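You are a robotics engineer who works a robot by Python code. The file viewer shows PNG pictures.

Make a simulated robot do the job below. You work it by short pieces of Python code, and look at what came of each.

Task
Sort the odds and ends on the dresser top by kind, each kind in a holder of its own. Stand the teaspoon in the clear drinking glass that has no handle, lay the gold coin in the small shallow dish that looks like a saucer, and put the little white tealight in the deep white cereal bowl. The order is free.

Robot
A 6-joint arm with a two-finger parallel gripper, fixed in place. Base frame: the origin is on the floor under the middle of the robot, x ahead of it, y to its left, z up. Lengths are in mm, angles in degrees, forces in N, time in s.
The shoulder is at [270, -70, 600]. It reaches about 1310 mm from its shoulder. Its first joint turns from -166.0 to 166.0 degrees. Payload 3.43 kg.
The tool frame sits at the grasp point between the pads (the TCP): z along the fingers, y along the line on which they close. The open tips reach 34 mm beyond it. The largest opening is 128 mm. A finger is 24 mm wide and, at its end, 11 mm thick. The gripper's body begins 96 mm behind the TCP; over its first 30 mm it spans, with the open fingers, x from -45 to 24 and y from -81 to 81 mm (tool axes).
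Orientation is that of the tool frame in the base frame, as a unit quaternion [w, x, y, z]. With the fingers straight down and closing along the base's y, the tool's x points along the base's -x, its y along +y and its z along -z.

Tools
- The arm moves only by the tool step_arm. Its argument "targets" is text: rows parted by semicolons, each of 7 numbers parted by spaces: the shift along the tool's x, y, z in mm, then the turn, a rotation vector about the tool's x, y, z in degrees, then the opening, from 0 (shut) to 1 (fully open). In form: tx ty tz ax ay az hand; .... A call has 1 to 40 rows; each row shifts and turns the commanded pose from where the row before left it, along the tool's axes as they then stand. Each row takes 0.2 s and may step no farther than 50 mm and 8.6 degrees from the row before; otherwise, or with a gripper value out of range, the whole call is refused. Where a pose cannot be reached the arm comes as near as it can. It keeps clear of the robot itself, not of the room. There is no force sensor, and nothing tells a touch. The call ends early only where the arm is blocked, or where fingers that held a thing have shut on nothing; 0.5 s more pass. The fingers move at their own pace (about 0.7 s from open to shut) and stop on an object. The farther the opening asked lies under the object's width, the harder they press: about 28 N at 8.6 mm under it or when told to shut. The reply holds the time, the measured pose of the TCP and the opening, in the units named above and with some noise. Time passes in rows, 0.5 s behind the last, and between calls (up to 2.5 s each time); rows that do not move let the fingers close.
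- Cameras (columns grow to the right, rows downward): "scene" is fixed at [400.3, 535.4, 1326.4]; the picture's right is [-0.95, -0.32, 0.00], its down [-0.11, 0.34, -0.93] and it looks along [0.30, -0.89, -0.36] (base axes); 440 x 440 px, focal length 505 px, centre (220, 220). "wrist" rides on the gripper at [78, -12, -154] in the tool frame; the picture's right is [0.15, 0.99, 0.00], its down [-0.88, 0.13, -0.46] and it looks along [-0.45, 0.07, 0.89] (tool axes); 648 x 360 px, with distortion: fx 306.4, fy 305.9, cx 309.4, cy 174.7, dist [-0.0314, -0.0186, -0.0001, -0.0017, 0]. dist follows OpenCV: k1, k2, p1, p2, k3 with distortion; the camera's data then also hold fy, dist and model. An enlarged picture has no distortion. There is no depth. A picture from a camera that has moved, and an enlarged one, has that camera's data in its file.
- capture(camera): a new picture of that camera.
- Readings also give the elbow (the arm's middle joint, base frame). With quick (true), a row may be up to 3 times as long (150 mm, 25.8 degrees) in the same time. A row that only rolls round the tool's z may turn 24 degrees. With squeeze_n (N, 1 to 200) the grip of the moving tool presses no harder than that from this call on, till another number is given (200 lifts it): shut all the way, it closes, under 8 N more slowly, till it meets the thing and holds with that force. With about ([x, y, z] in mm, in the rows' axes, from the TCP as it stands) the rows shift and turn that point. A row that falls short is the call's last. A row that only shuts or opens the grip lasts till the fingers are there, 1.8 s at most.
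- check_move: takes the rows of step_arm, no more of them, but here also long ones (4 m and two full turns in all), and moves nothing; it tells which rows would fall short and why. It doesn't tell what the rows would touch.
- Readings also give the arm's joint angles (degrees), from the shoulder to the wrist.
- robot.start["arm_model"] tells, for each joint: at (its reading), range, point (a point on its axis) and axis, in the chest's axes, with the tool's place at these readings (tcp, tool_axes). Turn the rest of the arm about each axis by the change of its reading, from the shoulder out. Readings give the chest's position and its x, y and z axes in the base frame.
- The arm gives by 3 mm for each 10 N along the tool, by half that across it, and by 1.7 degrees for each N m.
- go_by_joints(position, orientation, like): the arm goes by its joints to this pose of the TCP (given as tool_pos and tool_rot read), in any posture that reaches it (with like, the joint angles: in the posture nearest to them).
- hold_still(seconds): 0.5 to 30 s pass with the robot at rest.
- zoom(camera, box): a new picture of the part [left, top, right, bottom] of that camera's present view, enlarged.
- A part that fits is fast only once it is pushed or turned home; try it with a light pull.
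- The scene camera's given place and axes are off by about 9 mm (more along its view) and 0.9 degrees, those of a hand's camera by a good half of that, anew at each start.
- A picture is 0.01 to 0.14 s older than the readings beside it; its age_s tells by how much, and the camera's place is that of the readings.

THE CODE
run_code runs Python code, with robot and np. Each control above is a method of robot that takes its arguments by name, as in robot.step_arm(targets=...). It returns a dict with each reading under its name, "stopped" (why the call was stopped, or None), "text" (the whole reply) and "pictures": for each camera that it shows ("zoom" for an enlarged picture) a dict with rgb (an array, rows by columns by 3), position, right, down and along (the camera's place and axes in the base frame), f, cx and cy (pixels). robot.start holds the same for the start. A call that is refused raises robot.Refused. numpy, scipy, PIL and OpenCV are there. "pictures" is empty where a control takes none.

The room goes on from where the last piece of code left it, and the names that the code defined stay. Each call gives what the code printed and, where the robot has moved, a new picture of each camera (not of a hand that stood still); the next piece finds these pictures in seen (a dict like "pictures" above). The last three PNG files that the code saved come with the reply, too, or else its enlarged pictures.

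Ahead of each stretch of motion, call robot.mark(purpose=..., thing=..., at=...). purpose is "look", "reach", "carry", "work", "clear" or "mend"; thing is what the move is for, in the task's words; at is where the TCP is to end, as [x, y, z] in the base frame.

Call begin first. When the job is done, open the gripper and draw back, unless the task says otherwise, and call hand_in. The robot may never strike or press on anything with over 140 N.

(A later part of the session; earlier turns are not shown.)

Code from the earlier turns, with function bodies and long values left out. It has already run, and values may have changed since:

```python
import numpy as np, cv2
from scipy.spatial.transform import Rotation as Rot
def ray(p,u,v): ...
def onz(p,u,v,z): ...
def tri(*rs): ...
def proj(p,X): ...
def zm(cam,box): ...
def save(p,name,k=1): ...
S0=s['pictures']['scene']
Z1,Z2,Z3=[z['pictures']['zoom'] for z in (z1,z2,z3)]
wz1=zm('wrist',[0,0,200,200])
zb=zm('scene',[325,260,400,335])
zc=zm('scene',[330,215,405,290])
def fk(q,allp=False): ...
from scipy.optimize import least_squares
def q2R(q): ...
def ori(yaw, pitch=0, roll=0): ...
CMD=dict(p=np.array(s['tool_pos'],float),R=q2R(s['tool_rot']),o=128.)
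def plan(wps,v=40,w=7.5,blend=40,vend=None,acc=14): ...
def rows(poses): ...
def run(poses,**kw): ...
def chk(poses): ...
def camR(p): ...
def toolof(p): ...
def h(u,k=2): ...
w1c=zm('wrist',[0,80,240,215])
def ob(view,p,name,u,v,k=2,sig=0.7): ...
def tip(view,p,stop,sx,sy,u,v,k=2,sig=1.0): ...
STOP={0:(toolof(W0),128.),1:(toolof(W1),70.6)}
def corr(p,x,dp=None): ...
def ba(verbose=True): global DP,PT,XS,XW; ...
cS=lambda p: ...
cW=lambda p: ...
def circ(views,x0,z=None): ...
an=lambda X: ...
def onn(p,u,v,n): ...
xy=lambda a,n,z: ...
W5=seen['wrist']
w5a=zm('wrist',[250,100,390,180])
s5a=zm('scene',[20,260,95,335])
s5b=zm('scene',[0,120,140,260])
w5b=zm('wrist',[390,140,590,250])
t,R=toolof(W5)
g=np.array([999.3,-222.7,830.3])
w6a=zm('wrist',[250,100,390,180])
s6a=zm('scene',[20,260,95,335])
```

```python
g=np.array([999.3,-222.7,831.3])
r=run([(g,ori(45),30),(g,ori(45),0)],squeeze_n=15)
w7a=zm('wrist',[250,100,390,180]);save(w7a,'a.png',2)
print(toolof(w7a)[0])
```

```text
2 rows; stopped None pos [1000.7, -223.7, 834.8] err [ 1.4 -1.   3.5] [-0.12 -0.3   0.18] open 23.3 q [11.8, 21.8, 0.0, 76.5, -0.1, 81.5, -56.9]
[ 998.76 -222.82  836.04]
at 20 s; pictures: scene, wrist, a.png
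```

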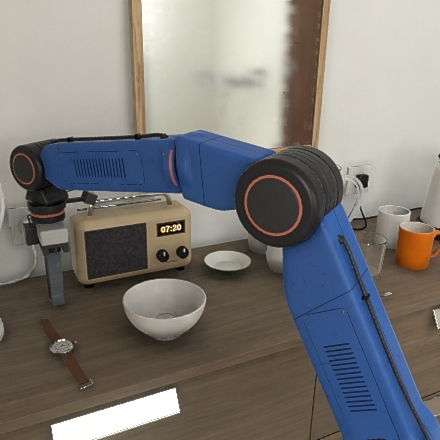

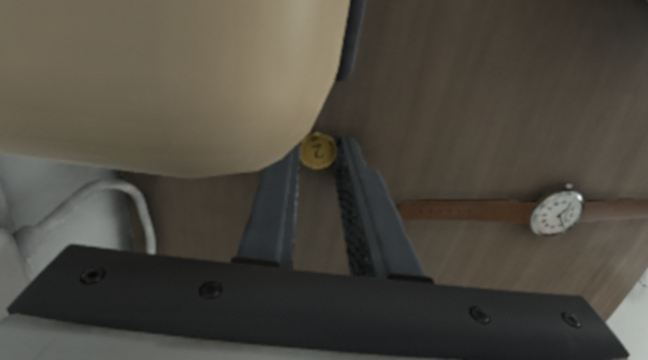

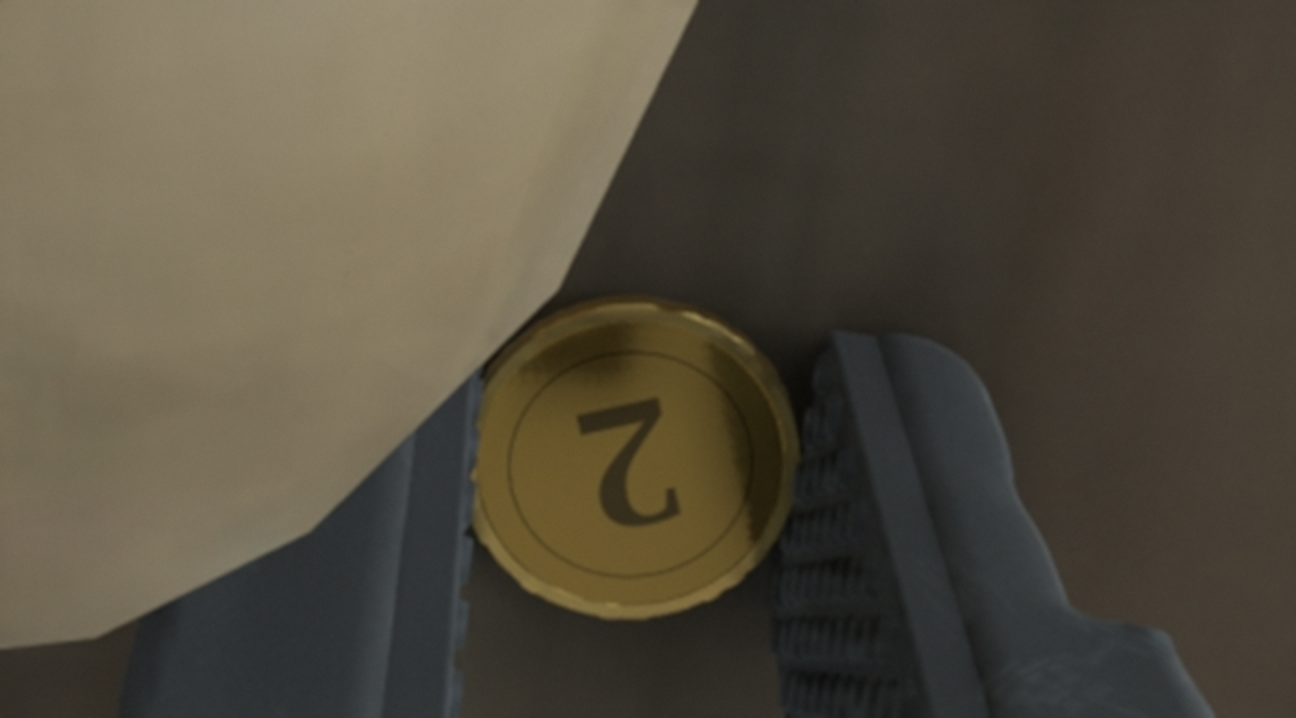

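```python
for nm,(u,v) in dict(plant=(262,246),jug=(282,265),green=(314,289),pitcher=(318,246),white=(391,243),orange=(413,262)).items(): print(nm,onz(cS(S0),u,v,800.5),an(onz(cS(S0),u,v,800.5)))
print('saucer floor',circ([(cW(w1c),[(382,295),(495,200),(715,395),(598,494)],2),(cW(wz1),[(58,87),(79,66),(131,118),(110,138)],1),(cS(Z3),[(286,149)],1)],[720,-490,30,805]))
robot.mark(purpose='carry',thing='gold coin',at=[718,-480,841])
r=run(plan([([999.3,-222.7,850],ori(45),0)],v=15,acc=6))
w8a=zm('wrist',[250,100,390,180]);save(w8a,'a.png',2)
s8a=zm('scene',[20,260,95,335]);save(s8a,'b.png',2)
```

```text
plant [ 675.9  -639.26  800.5 ] [ 25.91 929.96 800.5 ]
jug [ 603.61 -545.91  800.5 ] [ 40.8  812.83 800.5 ]
green [ 513.6  -452.41  800.5 ] [ 43.27 683.07 800.5 ]
pitcher [ 539.59 -690.34  800.5 ] [-106.59  869.69  800.5 ]
white [ 360.53 -778.6   800.5 ] [-295.62  805.48  800.5 ]
orange [ 307.81 -673.5   800.5 ] [-258.58  693.89  800.5 ]
saucer floor (array([ 717.98, -481.38,   30.58,  806.57]), np.float64(1.7))
4 rows; stopped None pos [1000.3, -223.3, 854.5] err [ 1.  -0.6  4.5] [-0.12 -0.3   0.18] open 23.3 q [11.8, 21.7, 0.0, 74.5, -0.1, 83.5, -56.9]
at 21 s; pictures: scene, wrist, a.png, b.png
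```

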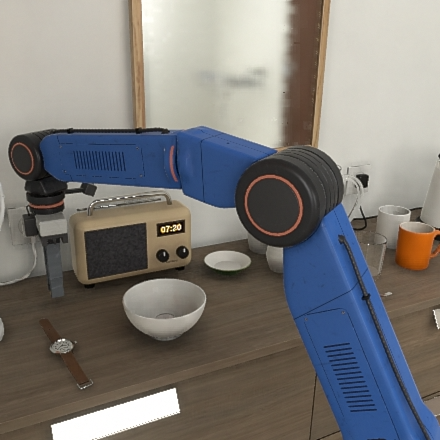

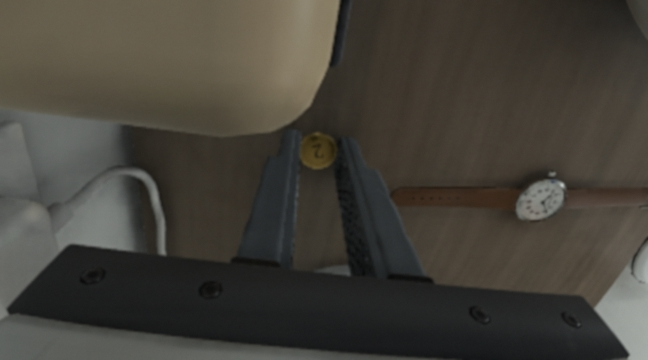

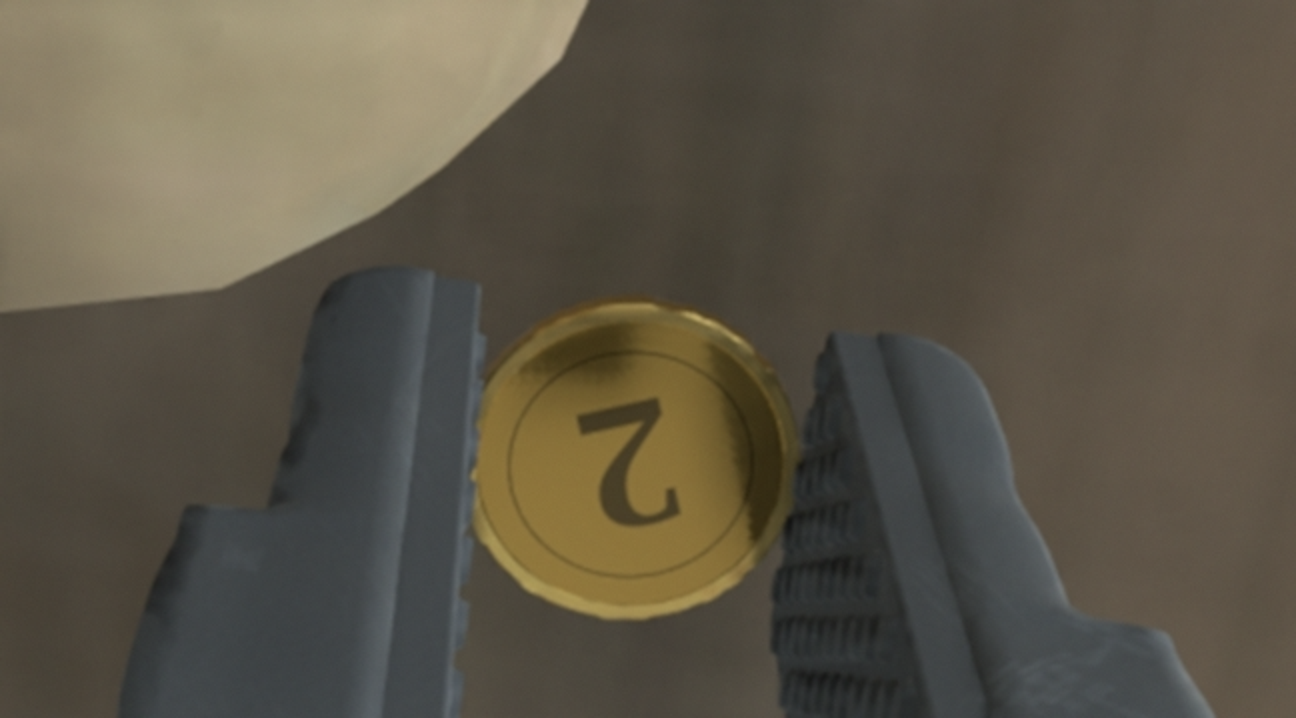

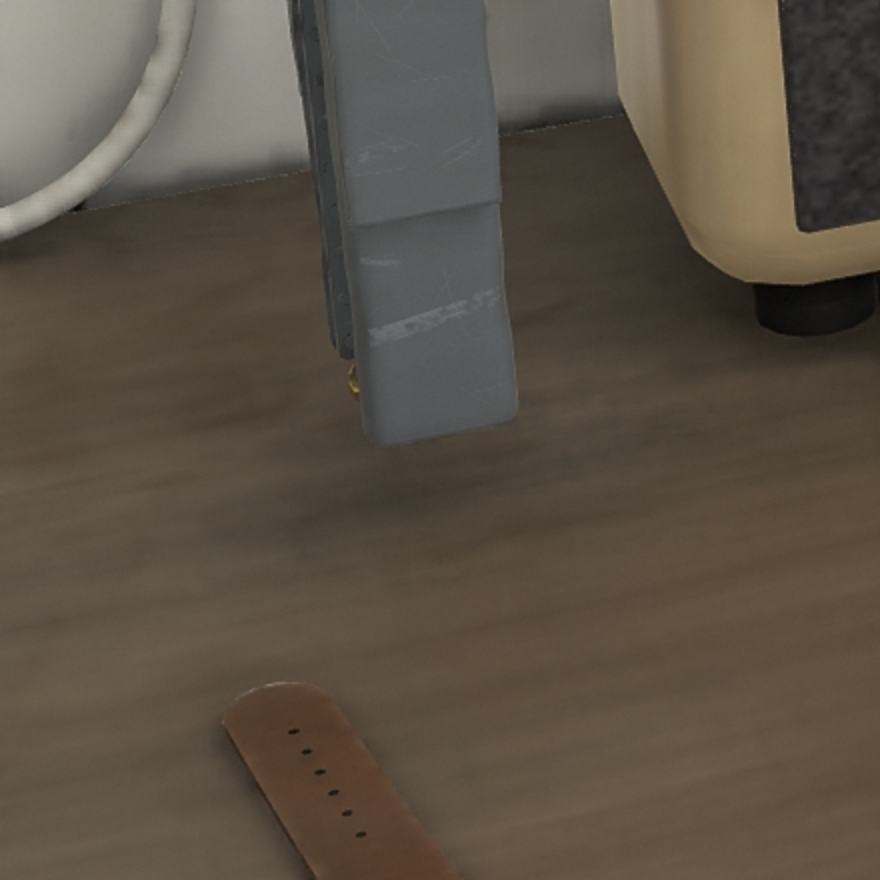

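```python
ps=plan([(xy(538,803,895),ori(45),0),(xy(205,803,895),ori(45),0),([716.8,-480.8,866],ori(45),0)],v=36,blend=30,acc=10)
chk(ps)
r=run(ps)
w9a=zm('wrist',[200,70,440,205]);save(w9a,'a.png',2)
s9a=zm('scene',[190,215,265,290]);save(s9a,'b.png',2)
print(toolof(w9a)[0])
```

```text
every row is in reach
17 rows; stopped None pos [719.1, -482.6, 869.5] err [ 2.3 -1.8  3.5] [-0.02 -0.26  0.18] open 23.3 q [42.7, 7.2, 0.0, 92.6, 0.1, 79.9, -87.7]
[ 716.76 -481.75  868.98]
at 25 s; pictures: scene, wrist, a.png, b.png
```

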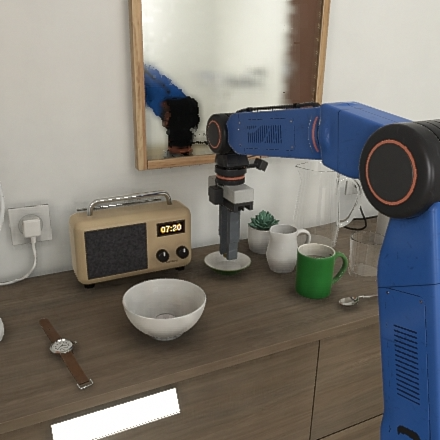

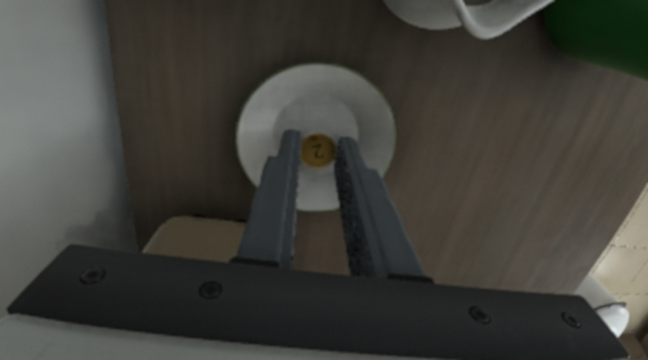

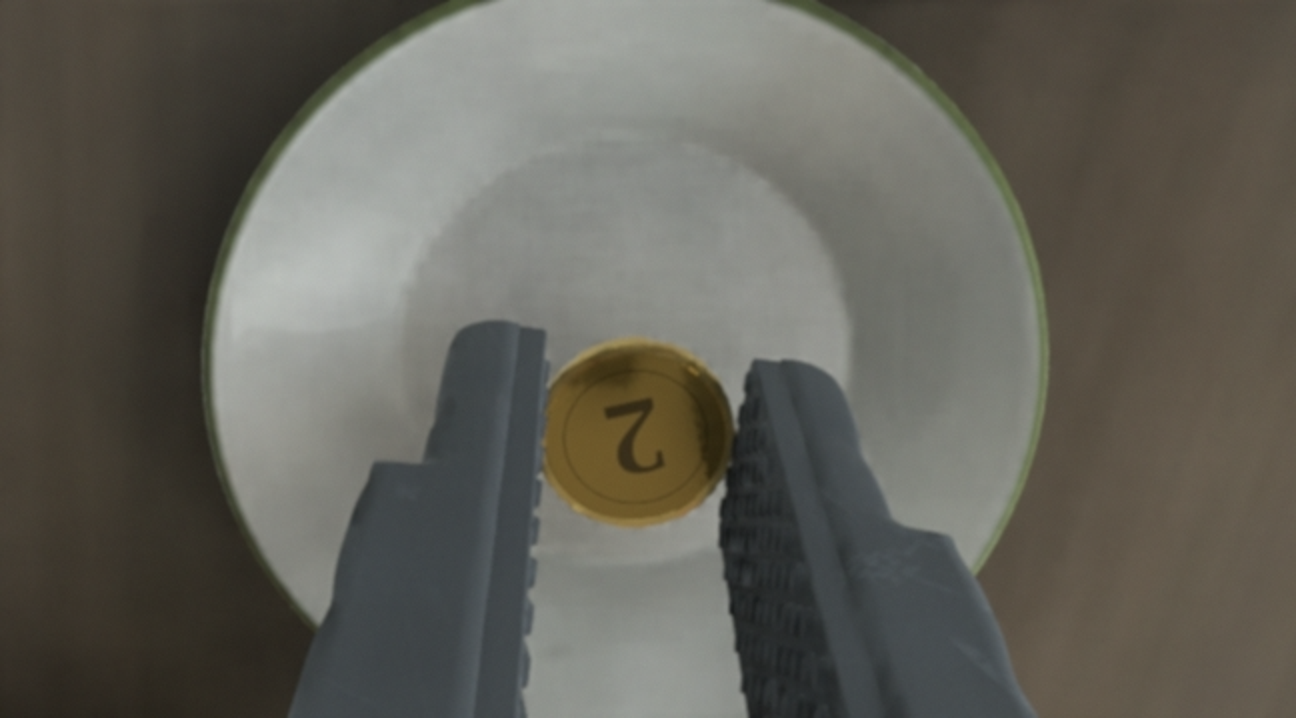

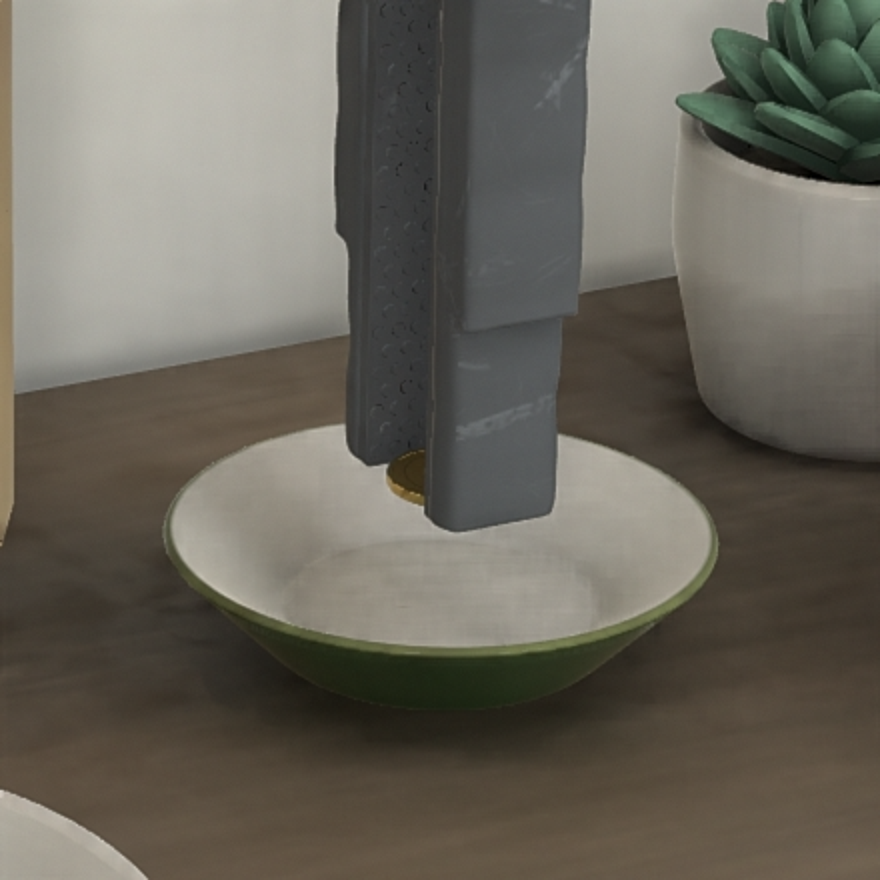

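```python
W9=seen['wrist'];S9=seen['scene']
print('floor',circ([(cW(w9a),[(402,330),(850,345),(630,132),(630,568),(480,190),(790,195)],2),(cS(s9a),[(283,600),(598,605),(440,538)],2),(cW(w1c),[(382,295),(495,200),(715,395),(598,494)],2)],[720,-490,30,805]))
print('floor',circ([(cW(w9a),[(402,330),(850,345),(630,132),(630,568),(480,190),(790,195)],2),(cS(s9a),[(283,600),(598,605),(440,538)],2)],[720,-490,30,805]))
print('rim',circ([(cW(w9a),[(201,360),(1049,350),(440,3),(820,3),(310,632)],2),(cS(s9a),[(163,535),(719,543),(440,658)],2)],[720,-490,55,822]))
t,R=toolof(w9a)
print([proj(cS(s9a),t+R.apply(X))*2 for X in ([-11.6,12.5,33.8],[-11.6,-12.5,33.8])])
for nm,(u,v),z in (('tip',(166,500),808),('neck',(400,437),811),('mid',(560,421),807),('low',(680,412),803),('end',(778,388),806)):
    X=onz(cS(zb),u/2,v/2,z);print(nm,X,an(X))
```

```text
floor (array([ 718.48, -480.75,   31.41,  806.34]), np.float64(0.9))
floor (array([ 718.29, -480.66,   31.61,  806.41]), np.float64(0.6))
rim (array([ 718.81, -480.96,   55.05,  822.12]), np.float64(0.4))
[array([[430.5 , 507.62]]), array([[372.46, 459.04]])]
tip [ 455.19 -397.9   808.  ] [ 40.51 603.22 808.  ]
neck [ 418.56 -428.96  811.  ] [ -7.35 599.29 811.  ]
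mid [ 392.22 -452.31  807.  ] [-42.49 597.17 807.  ]
low [ 371.88 -470.9   803.  ] [-70.02 595.93 803.  ]
end [ 355.63 -480.45  806.  ] [-88.26 591.2  806.  ]
at 25 s; pictures: none, as the robot has not moved
```

```python
g=np.array([717.3,-480.0,838.3])
r=run(plan([(g,ori(45),0)],v=15,acc=5))
robot.mark(purpose='clear',thing='gold coin',at=[716,-480,890])
CMD['o']=31.5
ps=[(g,ori(45),31.5)]+plan([([715,-480,888],ori(45),31.5)],v=30,acc=12)
r=run(ps)
```

```text
5 rows; stopped None pos [719.2, -480.1, 841.6] err [ 1.9 -0.1  3.3] [-0.12 -0.3   0.18] open 23.3 q [42.5, 7.6, 0.0, 95.4, 0.1, 76.8, -87.6]
6 rows; stopped None pos [715.7, -480.7, 891.2] err [ 0.7 -0.7  3.2] [-0.02 -0.26  0.18] open 31.5 q [42.7, 7.0, 0.0, 90.3, 0.1, 82.5, -87.8]
at 29 s; pictures: scene, wrist
```

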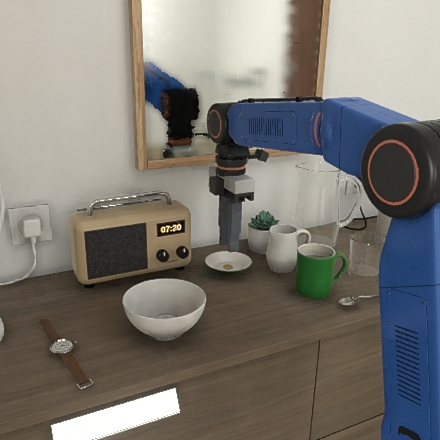

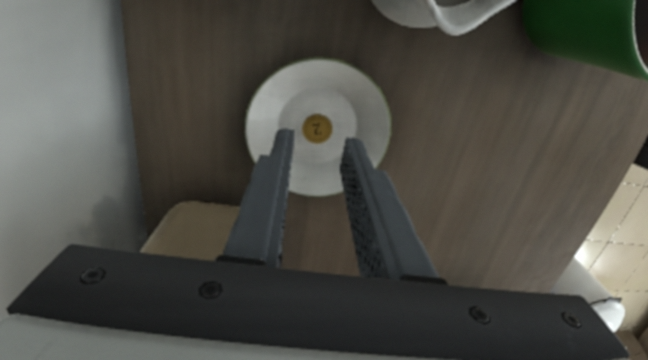

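```python
def ik(P,R,q0):
    idx=[0,1,3,4,5,6]
    def f(x):
        q=np.zeros(7);q[idx]=x;p,M=fk(q);return np.r_[p-P,200*(Rot.from_matrix(M)*R.inv()).as_rotvec()]
    so=least_squares(f,np.array(q0)[idx]);q=np.zeros(7);q[idx]=so.x;return q
q=r['joint angles']
for P,R in ((xy(-55,597,880),ori(40.5,-15)),(xy(-55,597,836),ori(40.5,-15)),(xy(-70,620,960),ori(40.5,10)),(xy(-100,693,1010),ori(40.5,50)),(xy(-100,693,915),ori(40.5,50))):
    q=ik(P,R,q);print(q)
print('green top',an(onn(cS(S0),316,250,683)),'jug top',an(onn(cS(S0),283,228,813)),'pitcher top',an(onn(cS(S0),320,166,870)),'orange top',an(onn(cS(S0),417,227,694)))
ps=plan([(xy(155,835,965),ori(45),32),(xy(-55,605,965),ori(41,-13),34),(xy(-54,597,885),ori(40.5,-15),34)],v=40,blend=40,acc=13)
chk(ps)
for P,R,o in ps: print(an(P+R.apply([0,0,34])))
```

```text
[  81.71   -9.38    0.    110.43   12.66   87.15 -123.73]
[  81.71   -8.72    0.    115.04   12.77   82.01 -124.9 ]
[  68.78  -11.48    0.    102.34   -9.46   85.86 -108.85]
[ 51.17  -6.43   0.   101.96 -50.22  85.19 -86.8 ]
[ 51.17  -5.45   0.   112.2  -51.5   78.09 -78.01]
green top [ 47.31 683.   893.13] jug top [ 44.49 813.   895.36] pitcher top [ -90.92  870.   1014.77] orange top [-252.85  694.    892.53]
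every row is in reach
[165.17 844.1  860.89]
[162.39 841.61 880.04]
[156.62 836.08 909.14]
[141.17 819.21 928.53]
[116.95 791.8  931.03]
[ 91.46 762.87 931.09]
[ 65.96 733.94 931.17]
[ 40.46 705.02 931.28]
[ 14.95 676.11 931.42]
[-10.56 647.21 931.58]
[-33.91 620.36 928.58]
[-45.39 604.72 908.15]
[-45.93 600.28 878.45]
[-45.41 598.37 859.11]
[-45.23 597.69 852.16]
at 29 s; pictures: scene, wrist
```

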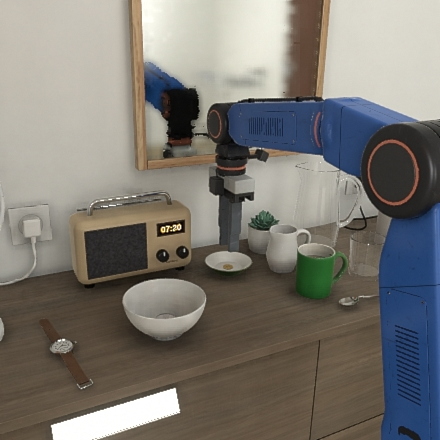

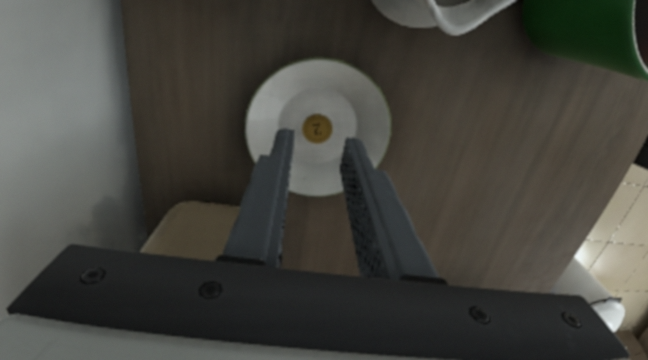

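```python
robot.mark(purpose='reach',thing='teaspoon',at=[384,-460,837])
r=run(ps)
w10a=zm('wrist',[170,60,460,222]);save(w10a,'a.png',2)
s10a=zm('scene',[320,235,405,320]);save(s10a,'b.png',2)
print(toolof(w10a)[0]-CMD['p'])
```

```text
15 rows; stopped None pos [384.0, -462.1, 887.5] err [ 0.  -1.8  2.5] [-0.14  0.   -0.02] open 34.7 q [81.6, -9.6, 0.0, 109.6, 12.7, 88.0, -123.4]
[-0.82 -1.4   1.11]
at 32 s; pictures: scene, wrist, a.png, b.png
```

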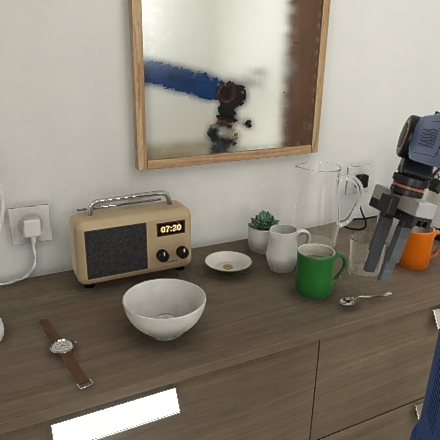

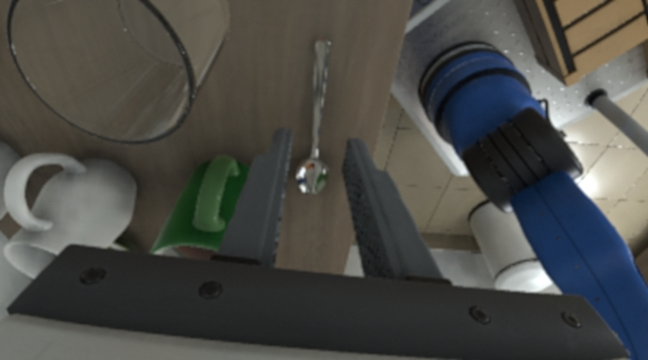

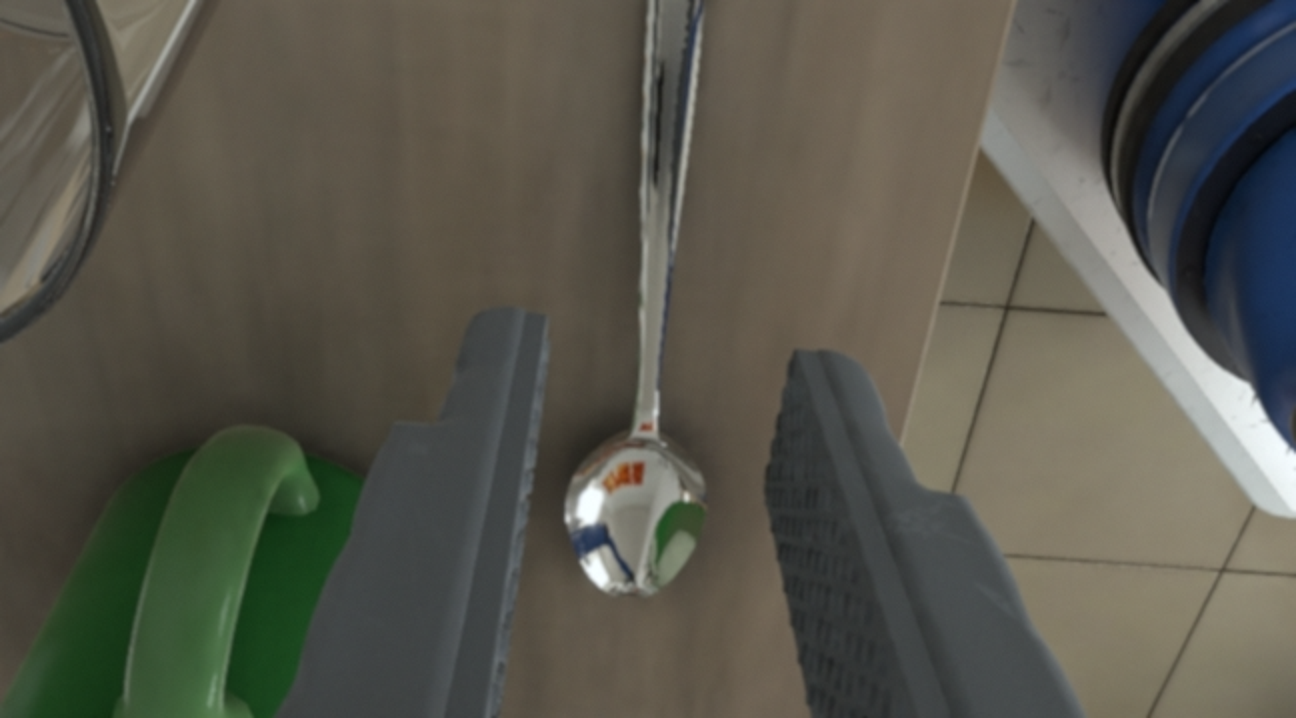

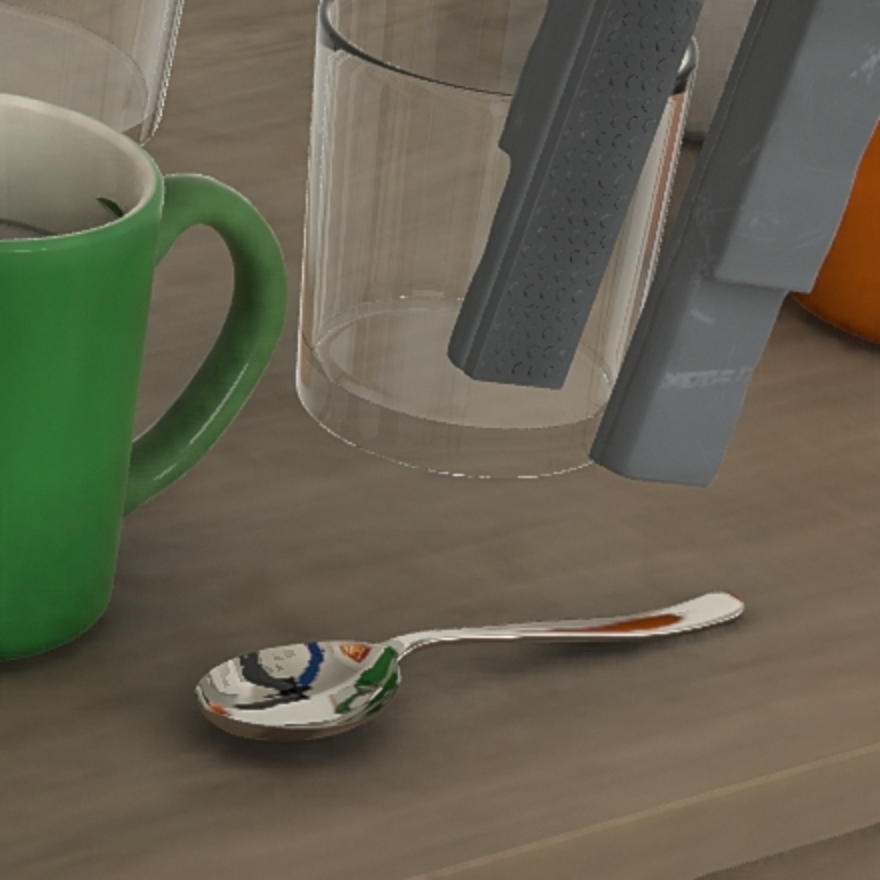

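```python
W10=seen['wrist'];S10=seen['scene']
STOP[10]=(toolof(W10),34.7)
tip(10,w10a,10,1,-1,548,315);tip(10,w10a,10,1,1,794,350)
tip('S',s10a,10,1,-1,562,389);tip('S',s10a,10,-1,-1,467,378,sig=1.5);tip('S',s10a,10,-1,1,589,459)
ba(False)
w10b=zm('wrist',[160,25,470,200]);save(w10b,'a.png',2)
w10c=zm('wrist',[0,0,280,156]);save(w10c,'b.png',2)
```

```text
cost 32.86444781292759 XW [-3.91 -0.93  3.96 -0.05 -0.25  0.23] [0.36 0.49 0.75 0.12 0.1  0.07] XS [-3.04  5.39  3.2   0.45  0.26 -0.93] g [ 0.16  0.92 -0.07]
0 [ 0.42  0.15  0.13  0.12 -0.   -0.03 -0.08]
1 [-0.15 -0.34  0.44 -0.01 -0.03 -0.11  0.36]
2 [-0.47  0.03  0.04  0.05  0.01  0.04 -0.11]
3 [-1.02 -0.57 -0.9  -0.15  0.18  0.03 -0.  ]
5 [ 0.76  0.61  0.53  0.05 -0.04  0.06  0.04]
10 [ 0.43  0.1  -0.19 -0.01 -0.01 -0.   -0.16]
b1 [790.12 -19.18 801.6 ] [0.74 0.88 1.19]
b2 [802.71  -3.83 800.99] [0.77 0.86 1.21]
coin [1000.11 -222.75  801.03] [0.48 0.38 0.89]
crown [ 874.72 -100.33  806.1 ] [0.4  0.41 0.79]
hole1 [ 968.72 -141.59  802.17] [0.43 0.41 0.82]
hole6 [ 940.79 -120.55  802.13] [0.42 0.42 0.81]
k1 [ 832.32 -382.11  863.22] [1.03 1.93 1.41]
k2 [ 798.54 -414.17  863.6 ] [0.5  0.98 1.01]
watch [889.21 -81.74 808.3 ] [0.41 0.42 0.8 ]
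wick [ 823.76 -290.77  813.26] [0.36 0.36 0.84]
at 32 s; pictures: a.png, b.png
```

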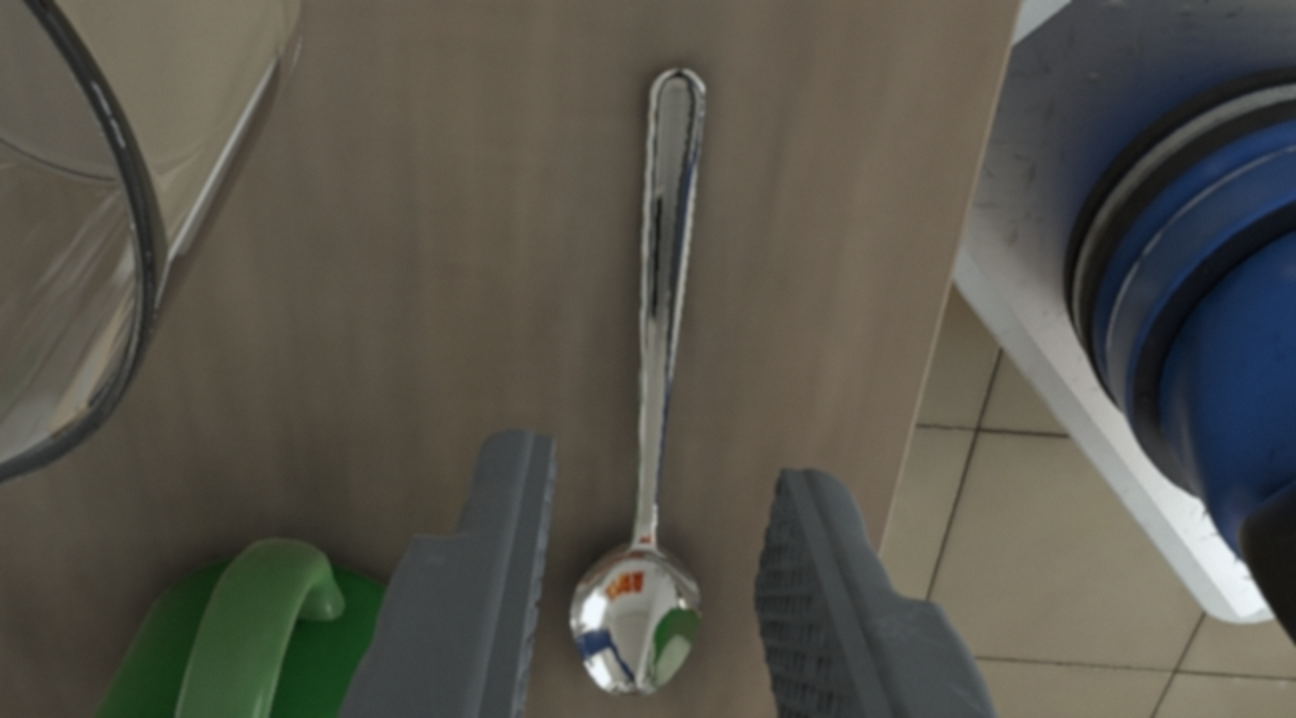

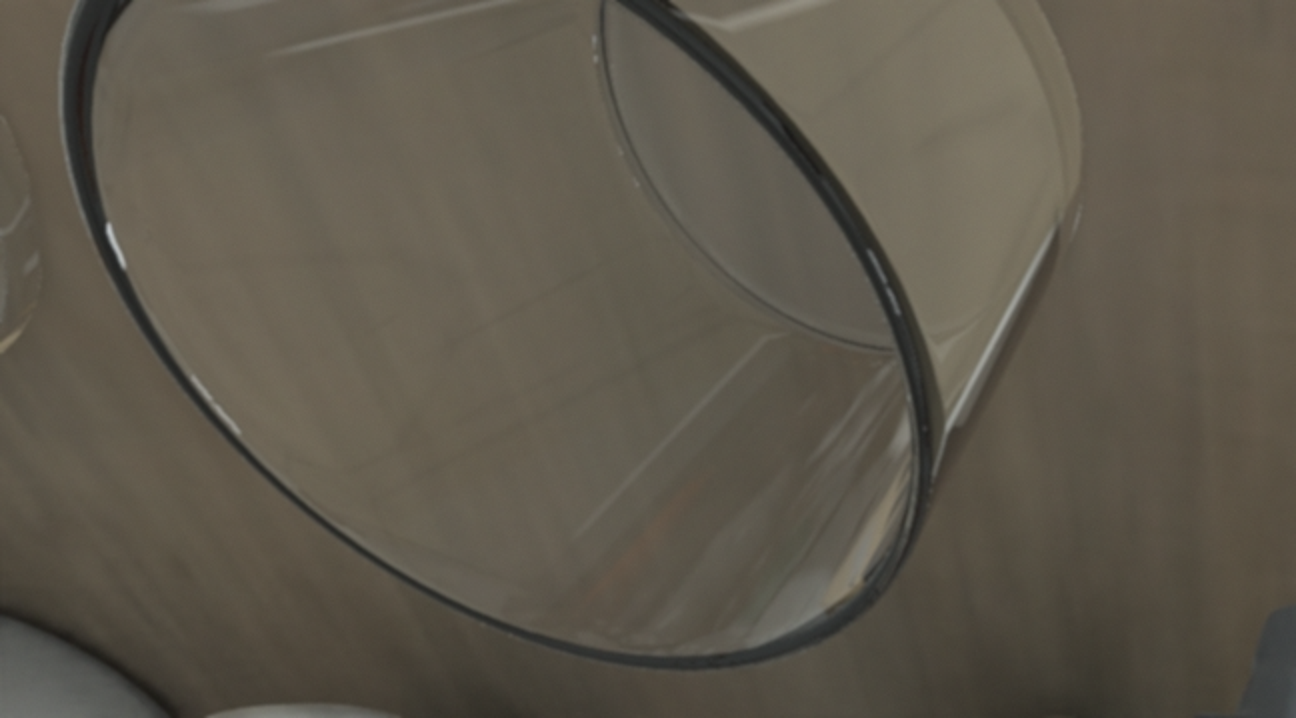

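```python
G=circ([(cW(w10c),[(58,100),(100,272),(240,455),(450,610),(700,671),(880,598),(934,470),(780,108)],2),(cS(zc),[(243,255),(400,187),(675,297),(520,349)],2)],[414,-566,40,890]);print('rim',G,an(G[0]))
print('floor',circ([(cW(w10c),[(602,30),(640,165),(740,287),(870,348)],2),(cS(zc),[(238,628),(460,720),(578,672),(390,583)],2)],[414,-566,33,812]))
print('base',circ([(cW(w10c),[(1083,150),(1040,10),(1070,80)],2),(cS(zc),[(219,675),(450,777),(585,728),(300,742)],2)],[414,-566,33,802]))
TP,e=tri(ray(cW(w10b),630/2,695/2),ray(cS(zb),166/2,503/2));print('tip',TP,e)
EN,e=tri(ray(cW(w10b),679/2,68/2),ray(cS(zb),779/2,385/2));print('end',EN,e)
u_=(TP-EN);u_[2]=0;L=np.linalg.norm(u_);u_/=L;yaw=np.degrees(np.arctan2(u_[1],u_[0]));n_=np.array([-u_[1],u_[0],0]);print(L,yaw)
def sp(X): return np.array([(TP-X)@u_,(X-TP)@n_,X[2]])
for uv in ((280,484),(390,443),(420,427),(450,423),(500,421),(560,419),(620,416),(680,411),(720,403),(760,391)):
    o,d=ray(cS(zb),uv[0]/2,uv[1]/2);X=o+d*((TP-o)@n_)/(d@n_);print(uv,sp(X))
for (a,b,v,z) in ((637,657,520,813),(639,671,400,809),(640,685,300,806),(643,698,200,804),(648,707,100,806),(570,702,615,808)):
    print(sp(onz(cW(w10b),a/2,v/2,z)),sp(onz(cW(w10b),b/2,v/2,z)))
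t,R=toolof(W10);print('tips now',sp(t+R.apply([0,0,34])),sp(np.array(r['tool_pos'])+R.apply([0,0,34])),sp(CMD['p']+CMD['R'].apply([0,0,34])))
```

```text
rim (array([ 413.21, -570.27,   40.1 ,  890.49]), np.float64(0.9)) [-111.06  695.43   40.1 ]
floor (array([ 414.12, -569.87,   31.69,  809.08]), np.float64(1.1))
base (array([ 413.53, -570.33,   34.94,  799.4 ]), np.float64(1.0))
tip [ 452.29 -395.67  809.02] [1.027193984185777, 1.0271939841859103]
end [ 352.91 -494.74  800.86] [0.20316041449022829, 0.2031604144901863]
140.32199133644647 44.90846693657209
(280, 484) [ 24.01   0.   807.81]
(390, 443) [ 48.18  -0.   810.25]
(420, 427) [ 54.71   0.   811.92]
(450, 423) [ 61.63   0.   811.12]
(500, 421) [ 73.4   0.  808.8]
(560, 419) [ 87.72  -0.   805.89]
(620, 416) [102.2    0.   803.16]
(680, 411) [116.8    0.   800.81]
(720, 403) [126.46  -0.   800.23]
(760, 391) [136.05  -0.   800.51]
[ 55.77  -1.1  813.  ] [ 56.13   2.94 813.  ]
[ 81.52  -2.55 809.  ] [ 82.03   3.55 809.  ]
[100.82  -3.76 806.  ] [101.47   4.43 806.  ]
[118.79  -4.51 804.  ] [119.51   5.02 804.  ]
[136.49  -4.87 806.  ] [137.19   4.71 806.  ]
[ 24.03 -14.14 808.  ] [ 26.79  15.13 808.  ]
tips now [ 86.95   1.37 853.24] [ 86.61   0.49 854.63] [ 85.27   1.78 852.16]
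at 32 s; pictures: none, as the robot has not moved
```

```python
Rg=ori(45,-8)
tipc=TP-u_*91.5+n_*0.9
g=tipc-Rg.apply([0,0,34]);g[2]=833.8
print(g)
robot.mark(purpose='reach',thing='teaspoon',at=[float(g[0]),float(g[1]),836])
ps=plan([(g,Rg,24)],v=20,acc=5)
ps.append((g,Rg,0))
r=run(ps,squeeze_n=25)
w11a=zm('wrist',[160,50,470,225]);save(w11a,'a.png',2)
s11a=zm('scene',[325,260,400,335]);save(s11a,'b.png',2)
print(toolof(w11a)[0]-CMD['p'])
```

```text
[ 383.51 -462.98  833.8 ]
8 rows; stopped None pos [384.8, -464.2, 835.6] err [ 1.3 -1.2  1.8] [0.01 0.06 0.01] open 6.6 q [78.1, -10.0, 0.0, 115.2, 6.9, 79.2, -124.7]
[-0.63 -0.8   1.6 ]
at 35 s; pictures: scene, wrist, a.png, b.png
```

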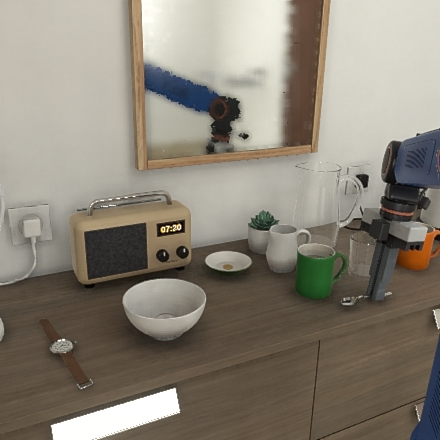

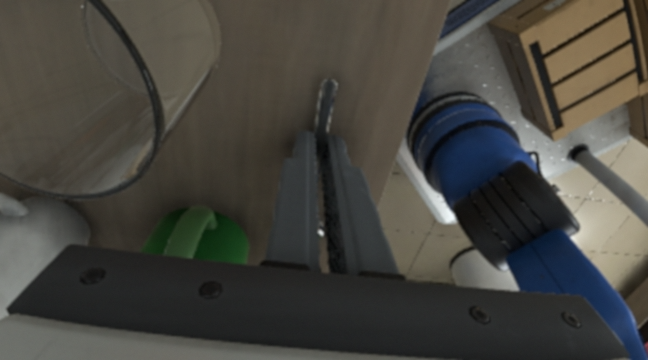

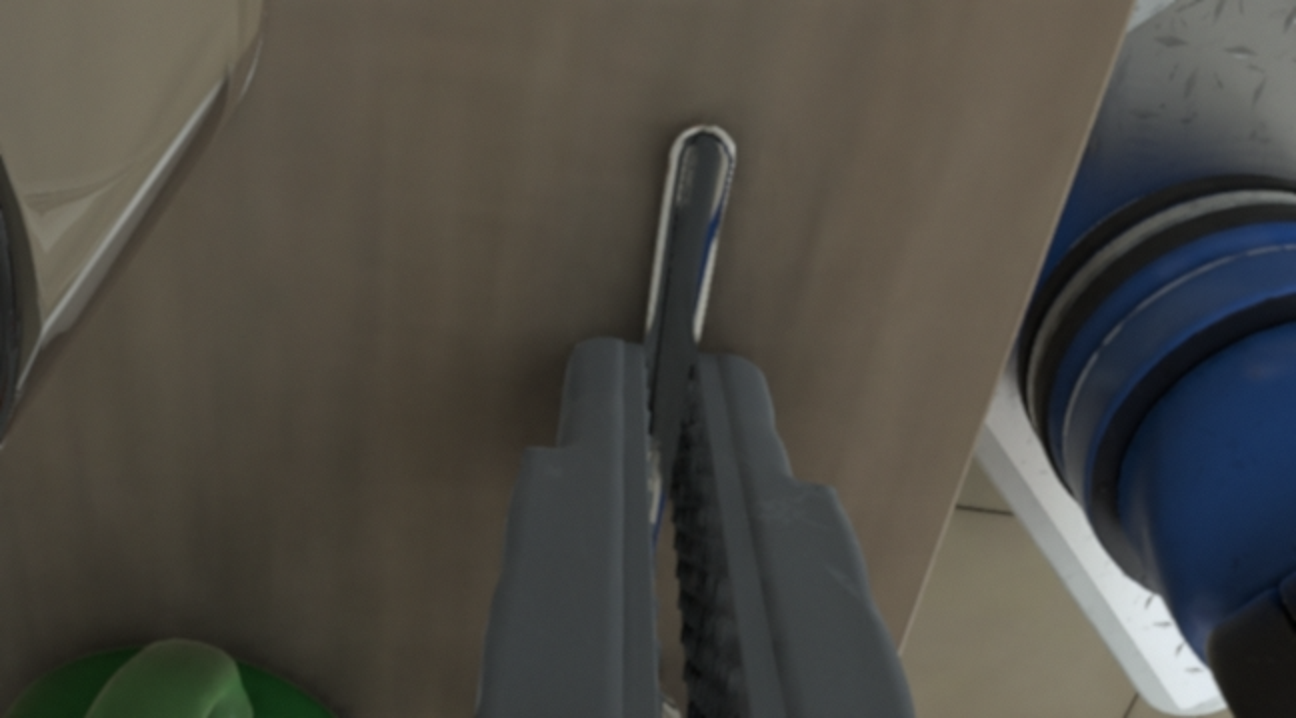

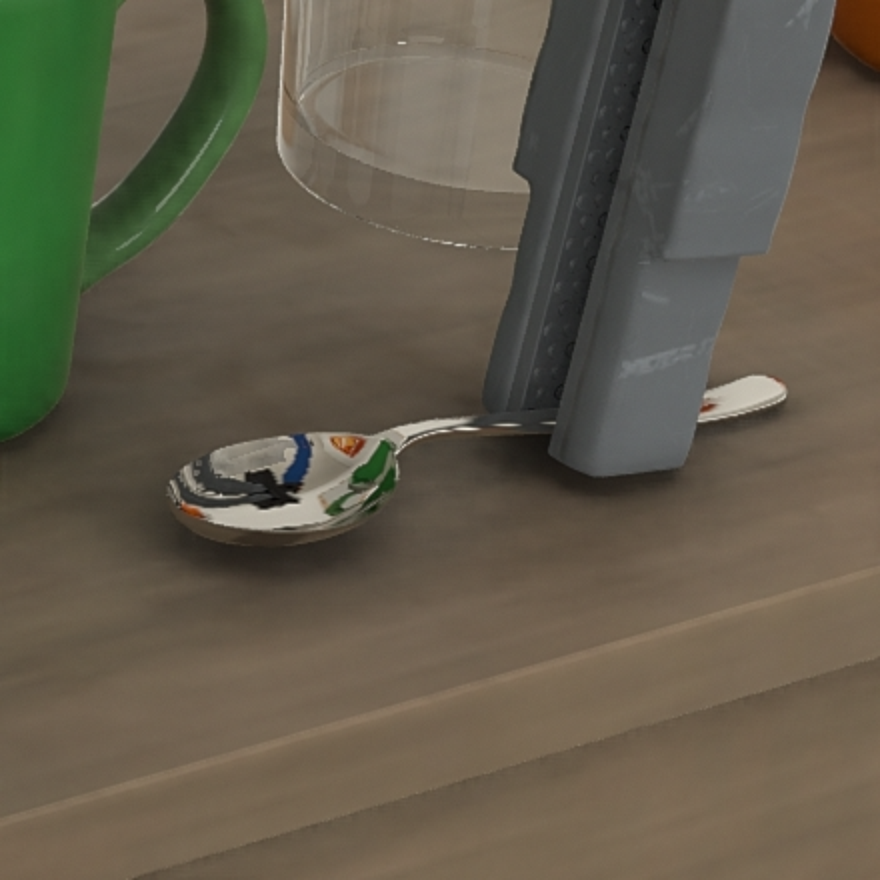

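```python
t,R=toolof(w11a);t=(t+np.array(r['tool_pos']))/2
TIPt=R.inv().apply(TP-u_*0.8-t);ENDt=R.inv().apply(EN-u_*0.8-t);print(TIPt,ENDt)
robot.mark(purpose='carry',thing='teaspoon',at=[414,-569,909])
r=run(plan([(g+[0,0,35],ori(45,-4),0)],v=20,acc=7))
w12a=zm('wrist',[160,50,470,225]);save(w12a,'a.png',2)
s12a=zm('scene',[325,245,400,320]);save(s12a,'b.png',2)
t,R=toolof(w12a);print(proj(cS(s12a),[t+R.apply(TIPt),t+R.apply(ENDt)])*2)
```

```text
[-91.31  -0.18  39.52] [48.79  0.07 28.15]
5 rows; stopped None pos [384.7, -463.8, 871.1] err [ 1.2 -0.8  2.3] [ 0.25 -0.11 -0.03] open 6.6 q [76.2, -11.4, 0.0, 112.1, 3.8, 81.5, -121.9]
[[199.7  526.87]
 [819.09 366.55]]
at 36 s; pictures: scene, wrist, a.png, b.png
```

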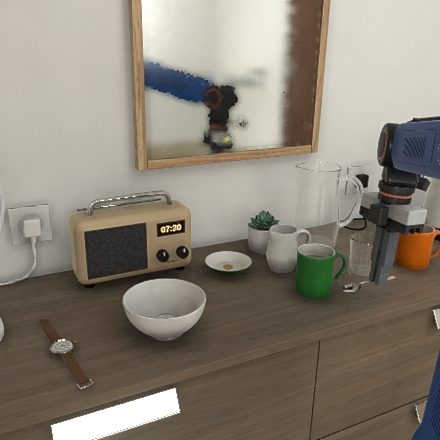

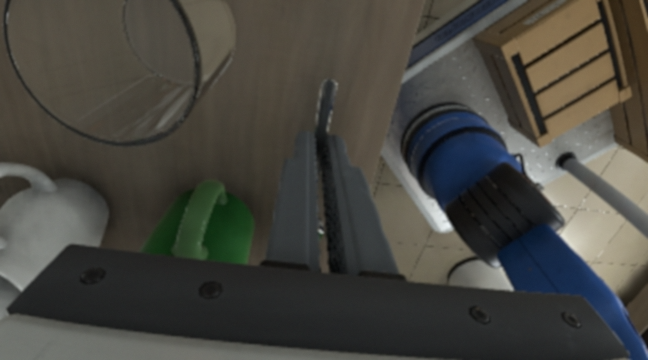

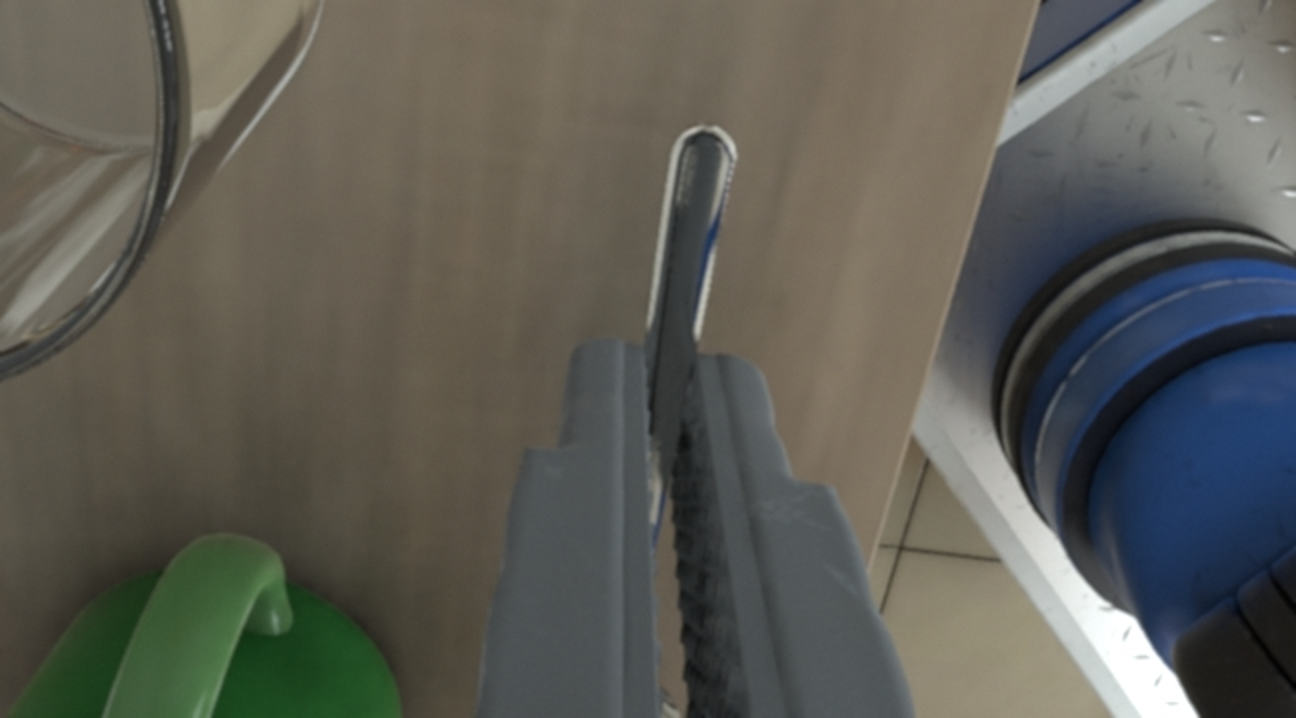

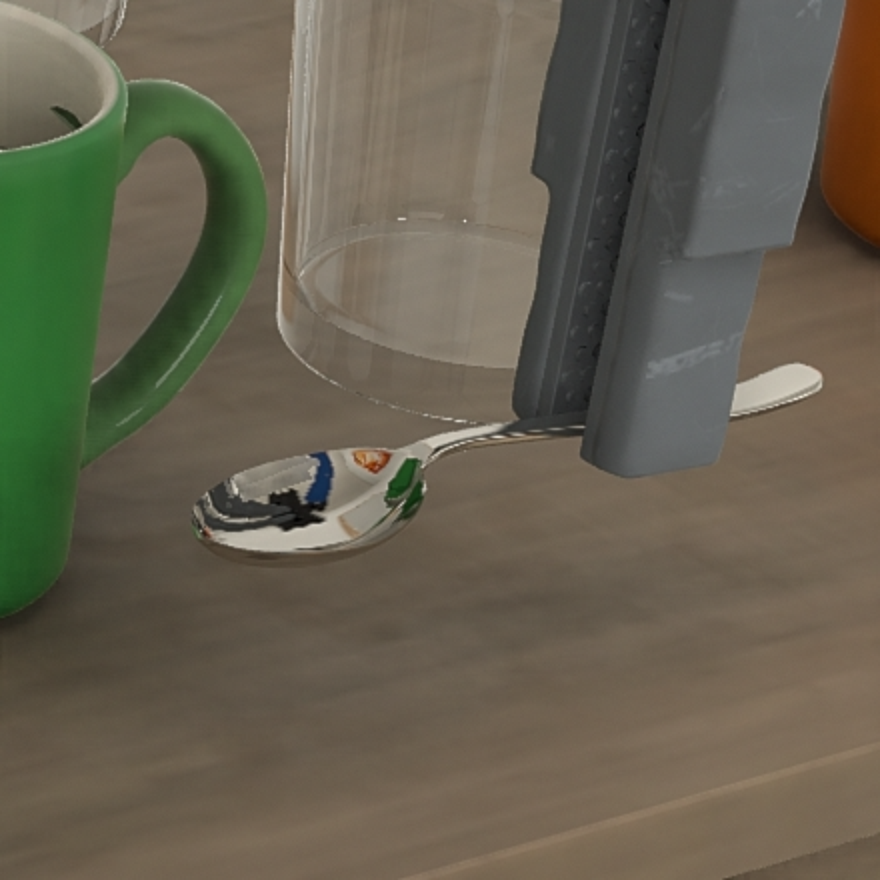

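```python
GC=np.array([413.5,-570.2,0]);A_=np.array([1,1,0])/2**.5
Rp=ori(45,60);OFF=np.array([0.2,-1.0,1.9])
def tcp_for(tip,R): return np.array(tip)-R.apply(TIPt)-OFF
Pent=tcp_for(GC-A_*4+[0,0,915],Rp);Pfin=tcp_for(GC+A_*12+[0,0,809.5],Rp)
print(an(Pent),an(Pfin))
for nm,X in dict(c1=[-12,19,34],c2=[12,19,34],mid=[0,19,34],step=[-12,25,4],step2=[-12,25,-20],conn=[-45,0,-96],body=[-24,65,-96],end=ENDt).items():
    W=Pfin+OFF+Rp.apply(X);print(nm,an(W),'r',np.linalg.norm((W-GC)[:2]).round(1))
Pm=tcp_for(xy(-45,615,917),ori(45,32))
Pin=tcp_for(GC-A_*2+[0,0,900],Rp)
ps=plan([(Pm,ori(45,32),0),(tcp_for(GC-A_*2+[0,0,922],ori(45,58)),ori(45,58),0),(Pin,Rp,0)],v=28,w=7,blend=45,acc=8)
for P,R,o in ps: print(an(P+R.apply(TIPt)),an(P+R.apply(ENDt)),an(P+R.apply([-45,0,-96])))
chk(ps)
```

```text
[-125.67  694.56 1011.94] [-109.67  694.56  906.44]
c1 [-133.68  676.41  880.95] r 29.8
c2 [-145.68  676.41  901.73] r 39.8
mid [-139.68  676.41  891.34] r 34.7
step [-107.7   670.41  895.95] r 25.4
step2 [-86.91 670.41 907.95] r 34.7
conn [ -4.6  695.41 917.37] r 106.2
body [-15.1  630.41 935.55] r 115.8
end [-159.    695.34  936.52] r 48.2
[ 35.87 599.15 837.62] [-104.63  598.91  841.58] [-17.54 598.97 970.5 ]
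[ 30.78 600.31 842.88] [-109.38  600.06  853.45] [-16.31 600.13 978.13]
[ 21.99 602.2  851.71] [-116.94  601.96  873.07] [-14.51 602.03 990.19]
[  9.05 604.81 864.28] [-126.82  604.57  900.26] [ -12.55  604.63 1005.86]
[ -5.82 607.6  878.43] [-136.74  607.36  929.58] [ -11.23  607.42 1021.54]
[-21.64 610.75 893.03] [-145.91  610.51  958.71] [ -10.78  610.57 1035.84]
[-37.98 617.96 904.41] [-154.01  617.72  983.76] [ -11.    617.79 1045.06]
[-54.66 630.21 911.66] [-160.93  629.97 1003.66] [ -11.89  630.03 1048.34]
[-71.53 647.49 914.86] [-166.69  647.25 1018.32] [ -13.54  647.31 1045.81]
[-88.67 667.66 916.28] [-171.48  667.42 1029.86] [ -16.21  667.48 1039.81]
[-105.04  686.52  918.7 ] [-175.33  686.28 1040.42] [ -19.88  686.34 1033.85]
[-112.01  694.48  912.52] [-175.29  694.24 1038.03] [ -20.47  694.3  1022.66]
[-112.24  694.73  902.01] [-173.23  694.49 1028.65] [ -18.7   694.56 1010.46]
[-112.24  694.73  898.1 ] [-172.44  694.49 1025.12] [ -18.03  694.56 1005.97]
every row is in reach
at 36 s; pictures: scene, wrist
```

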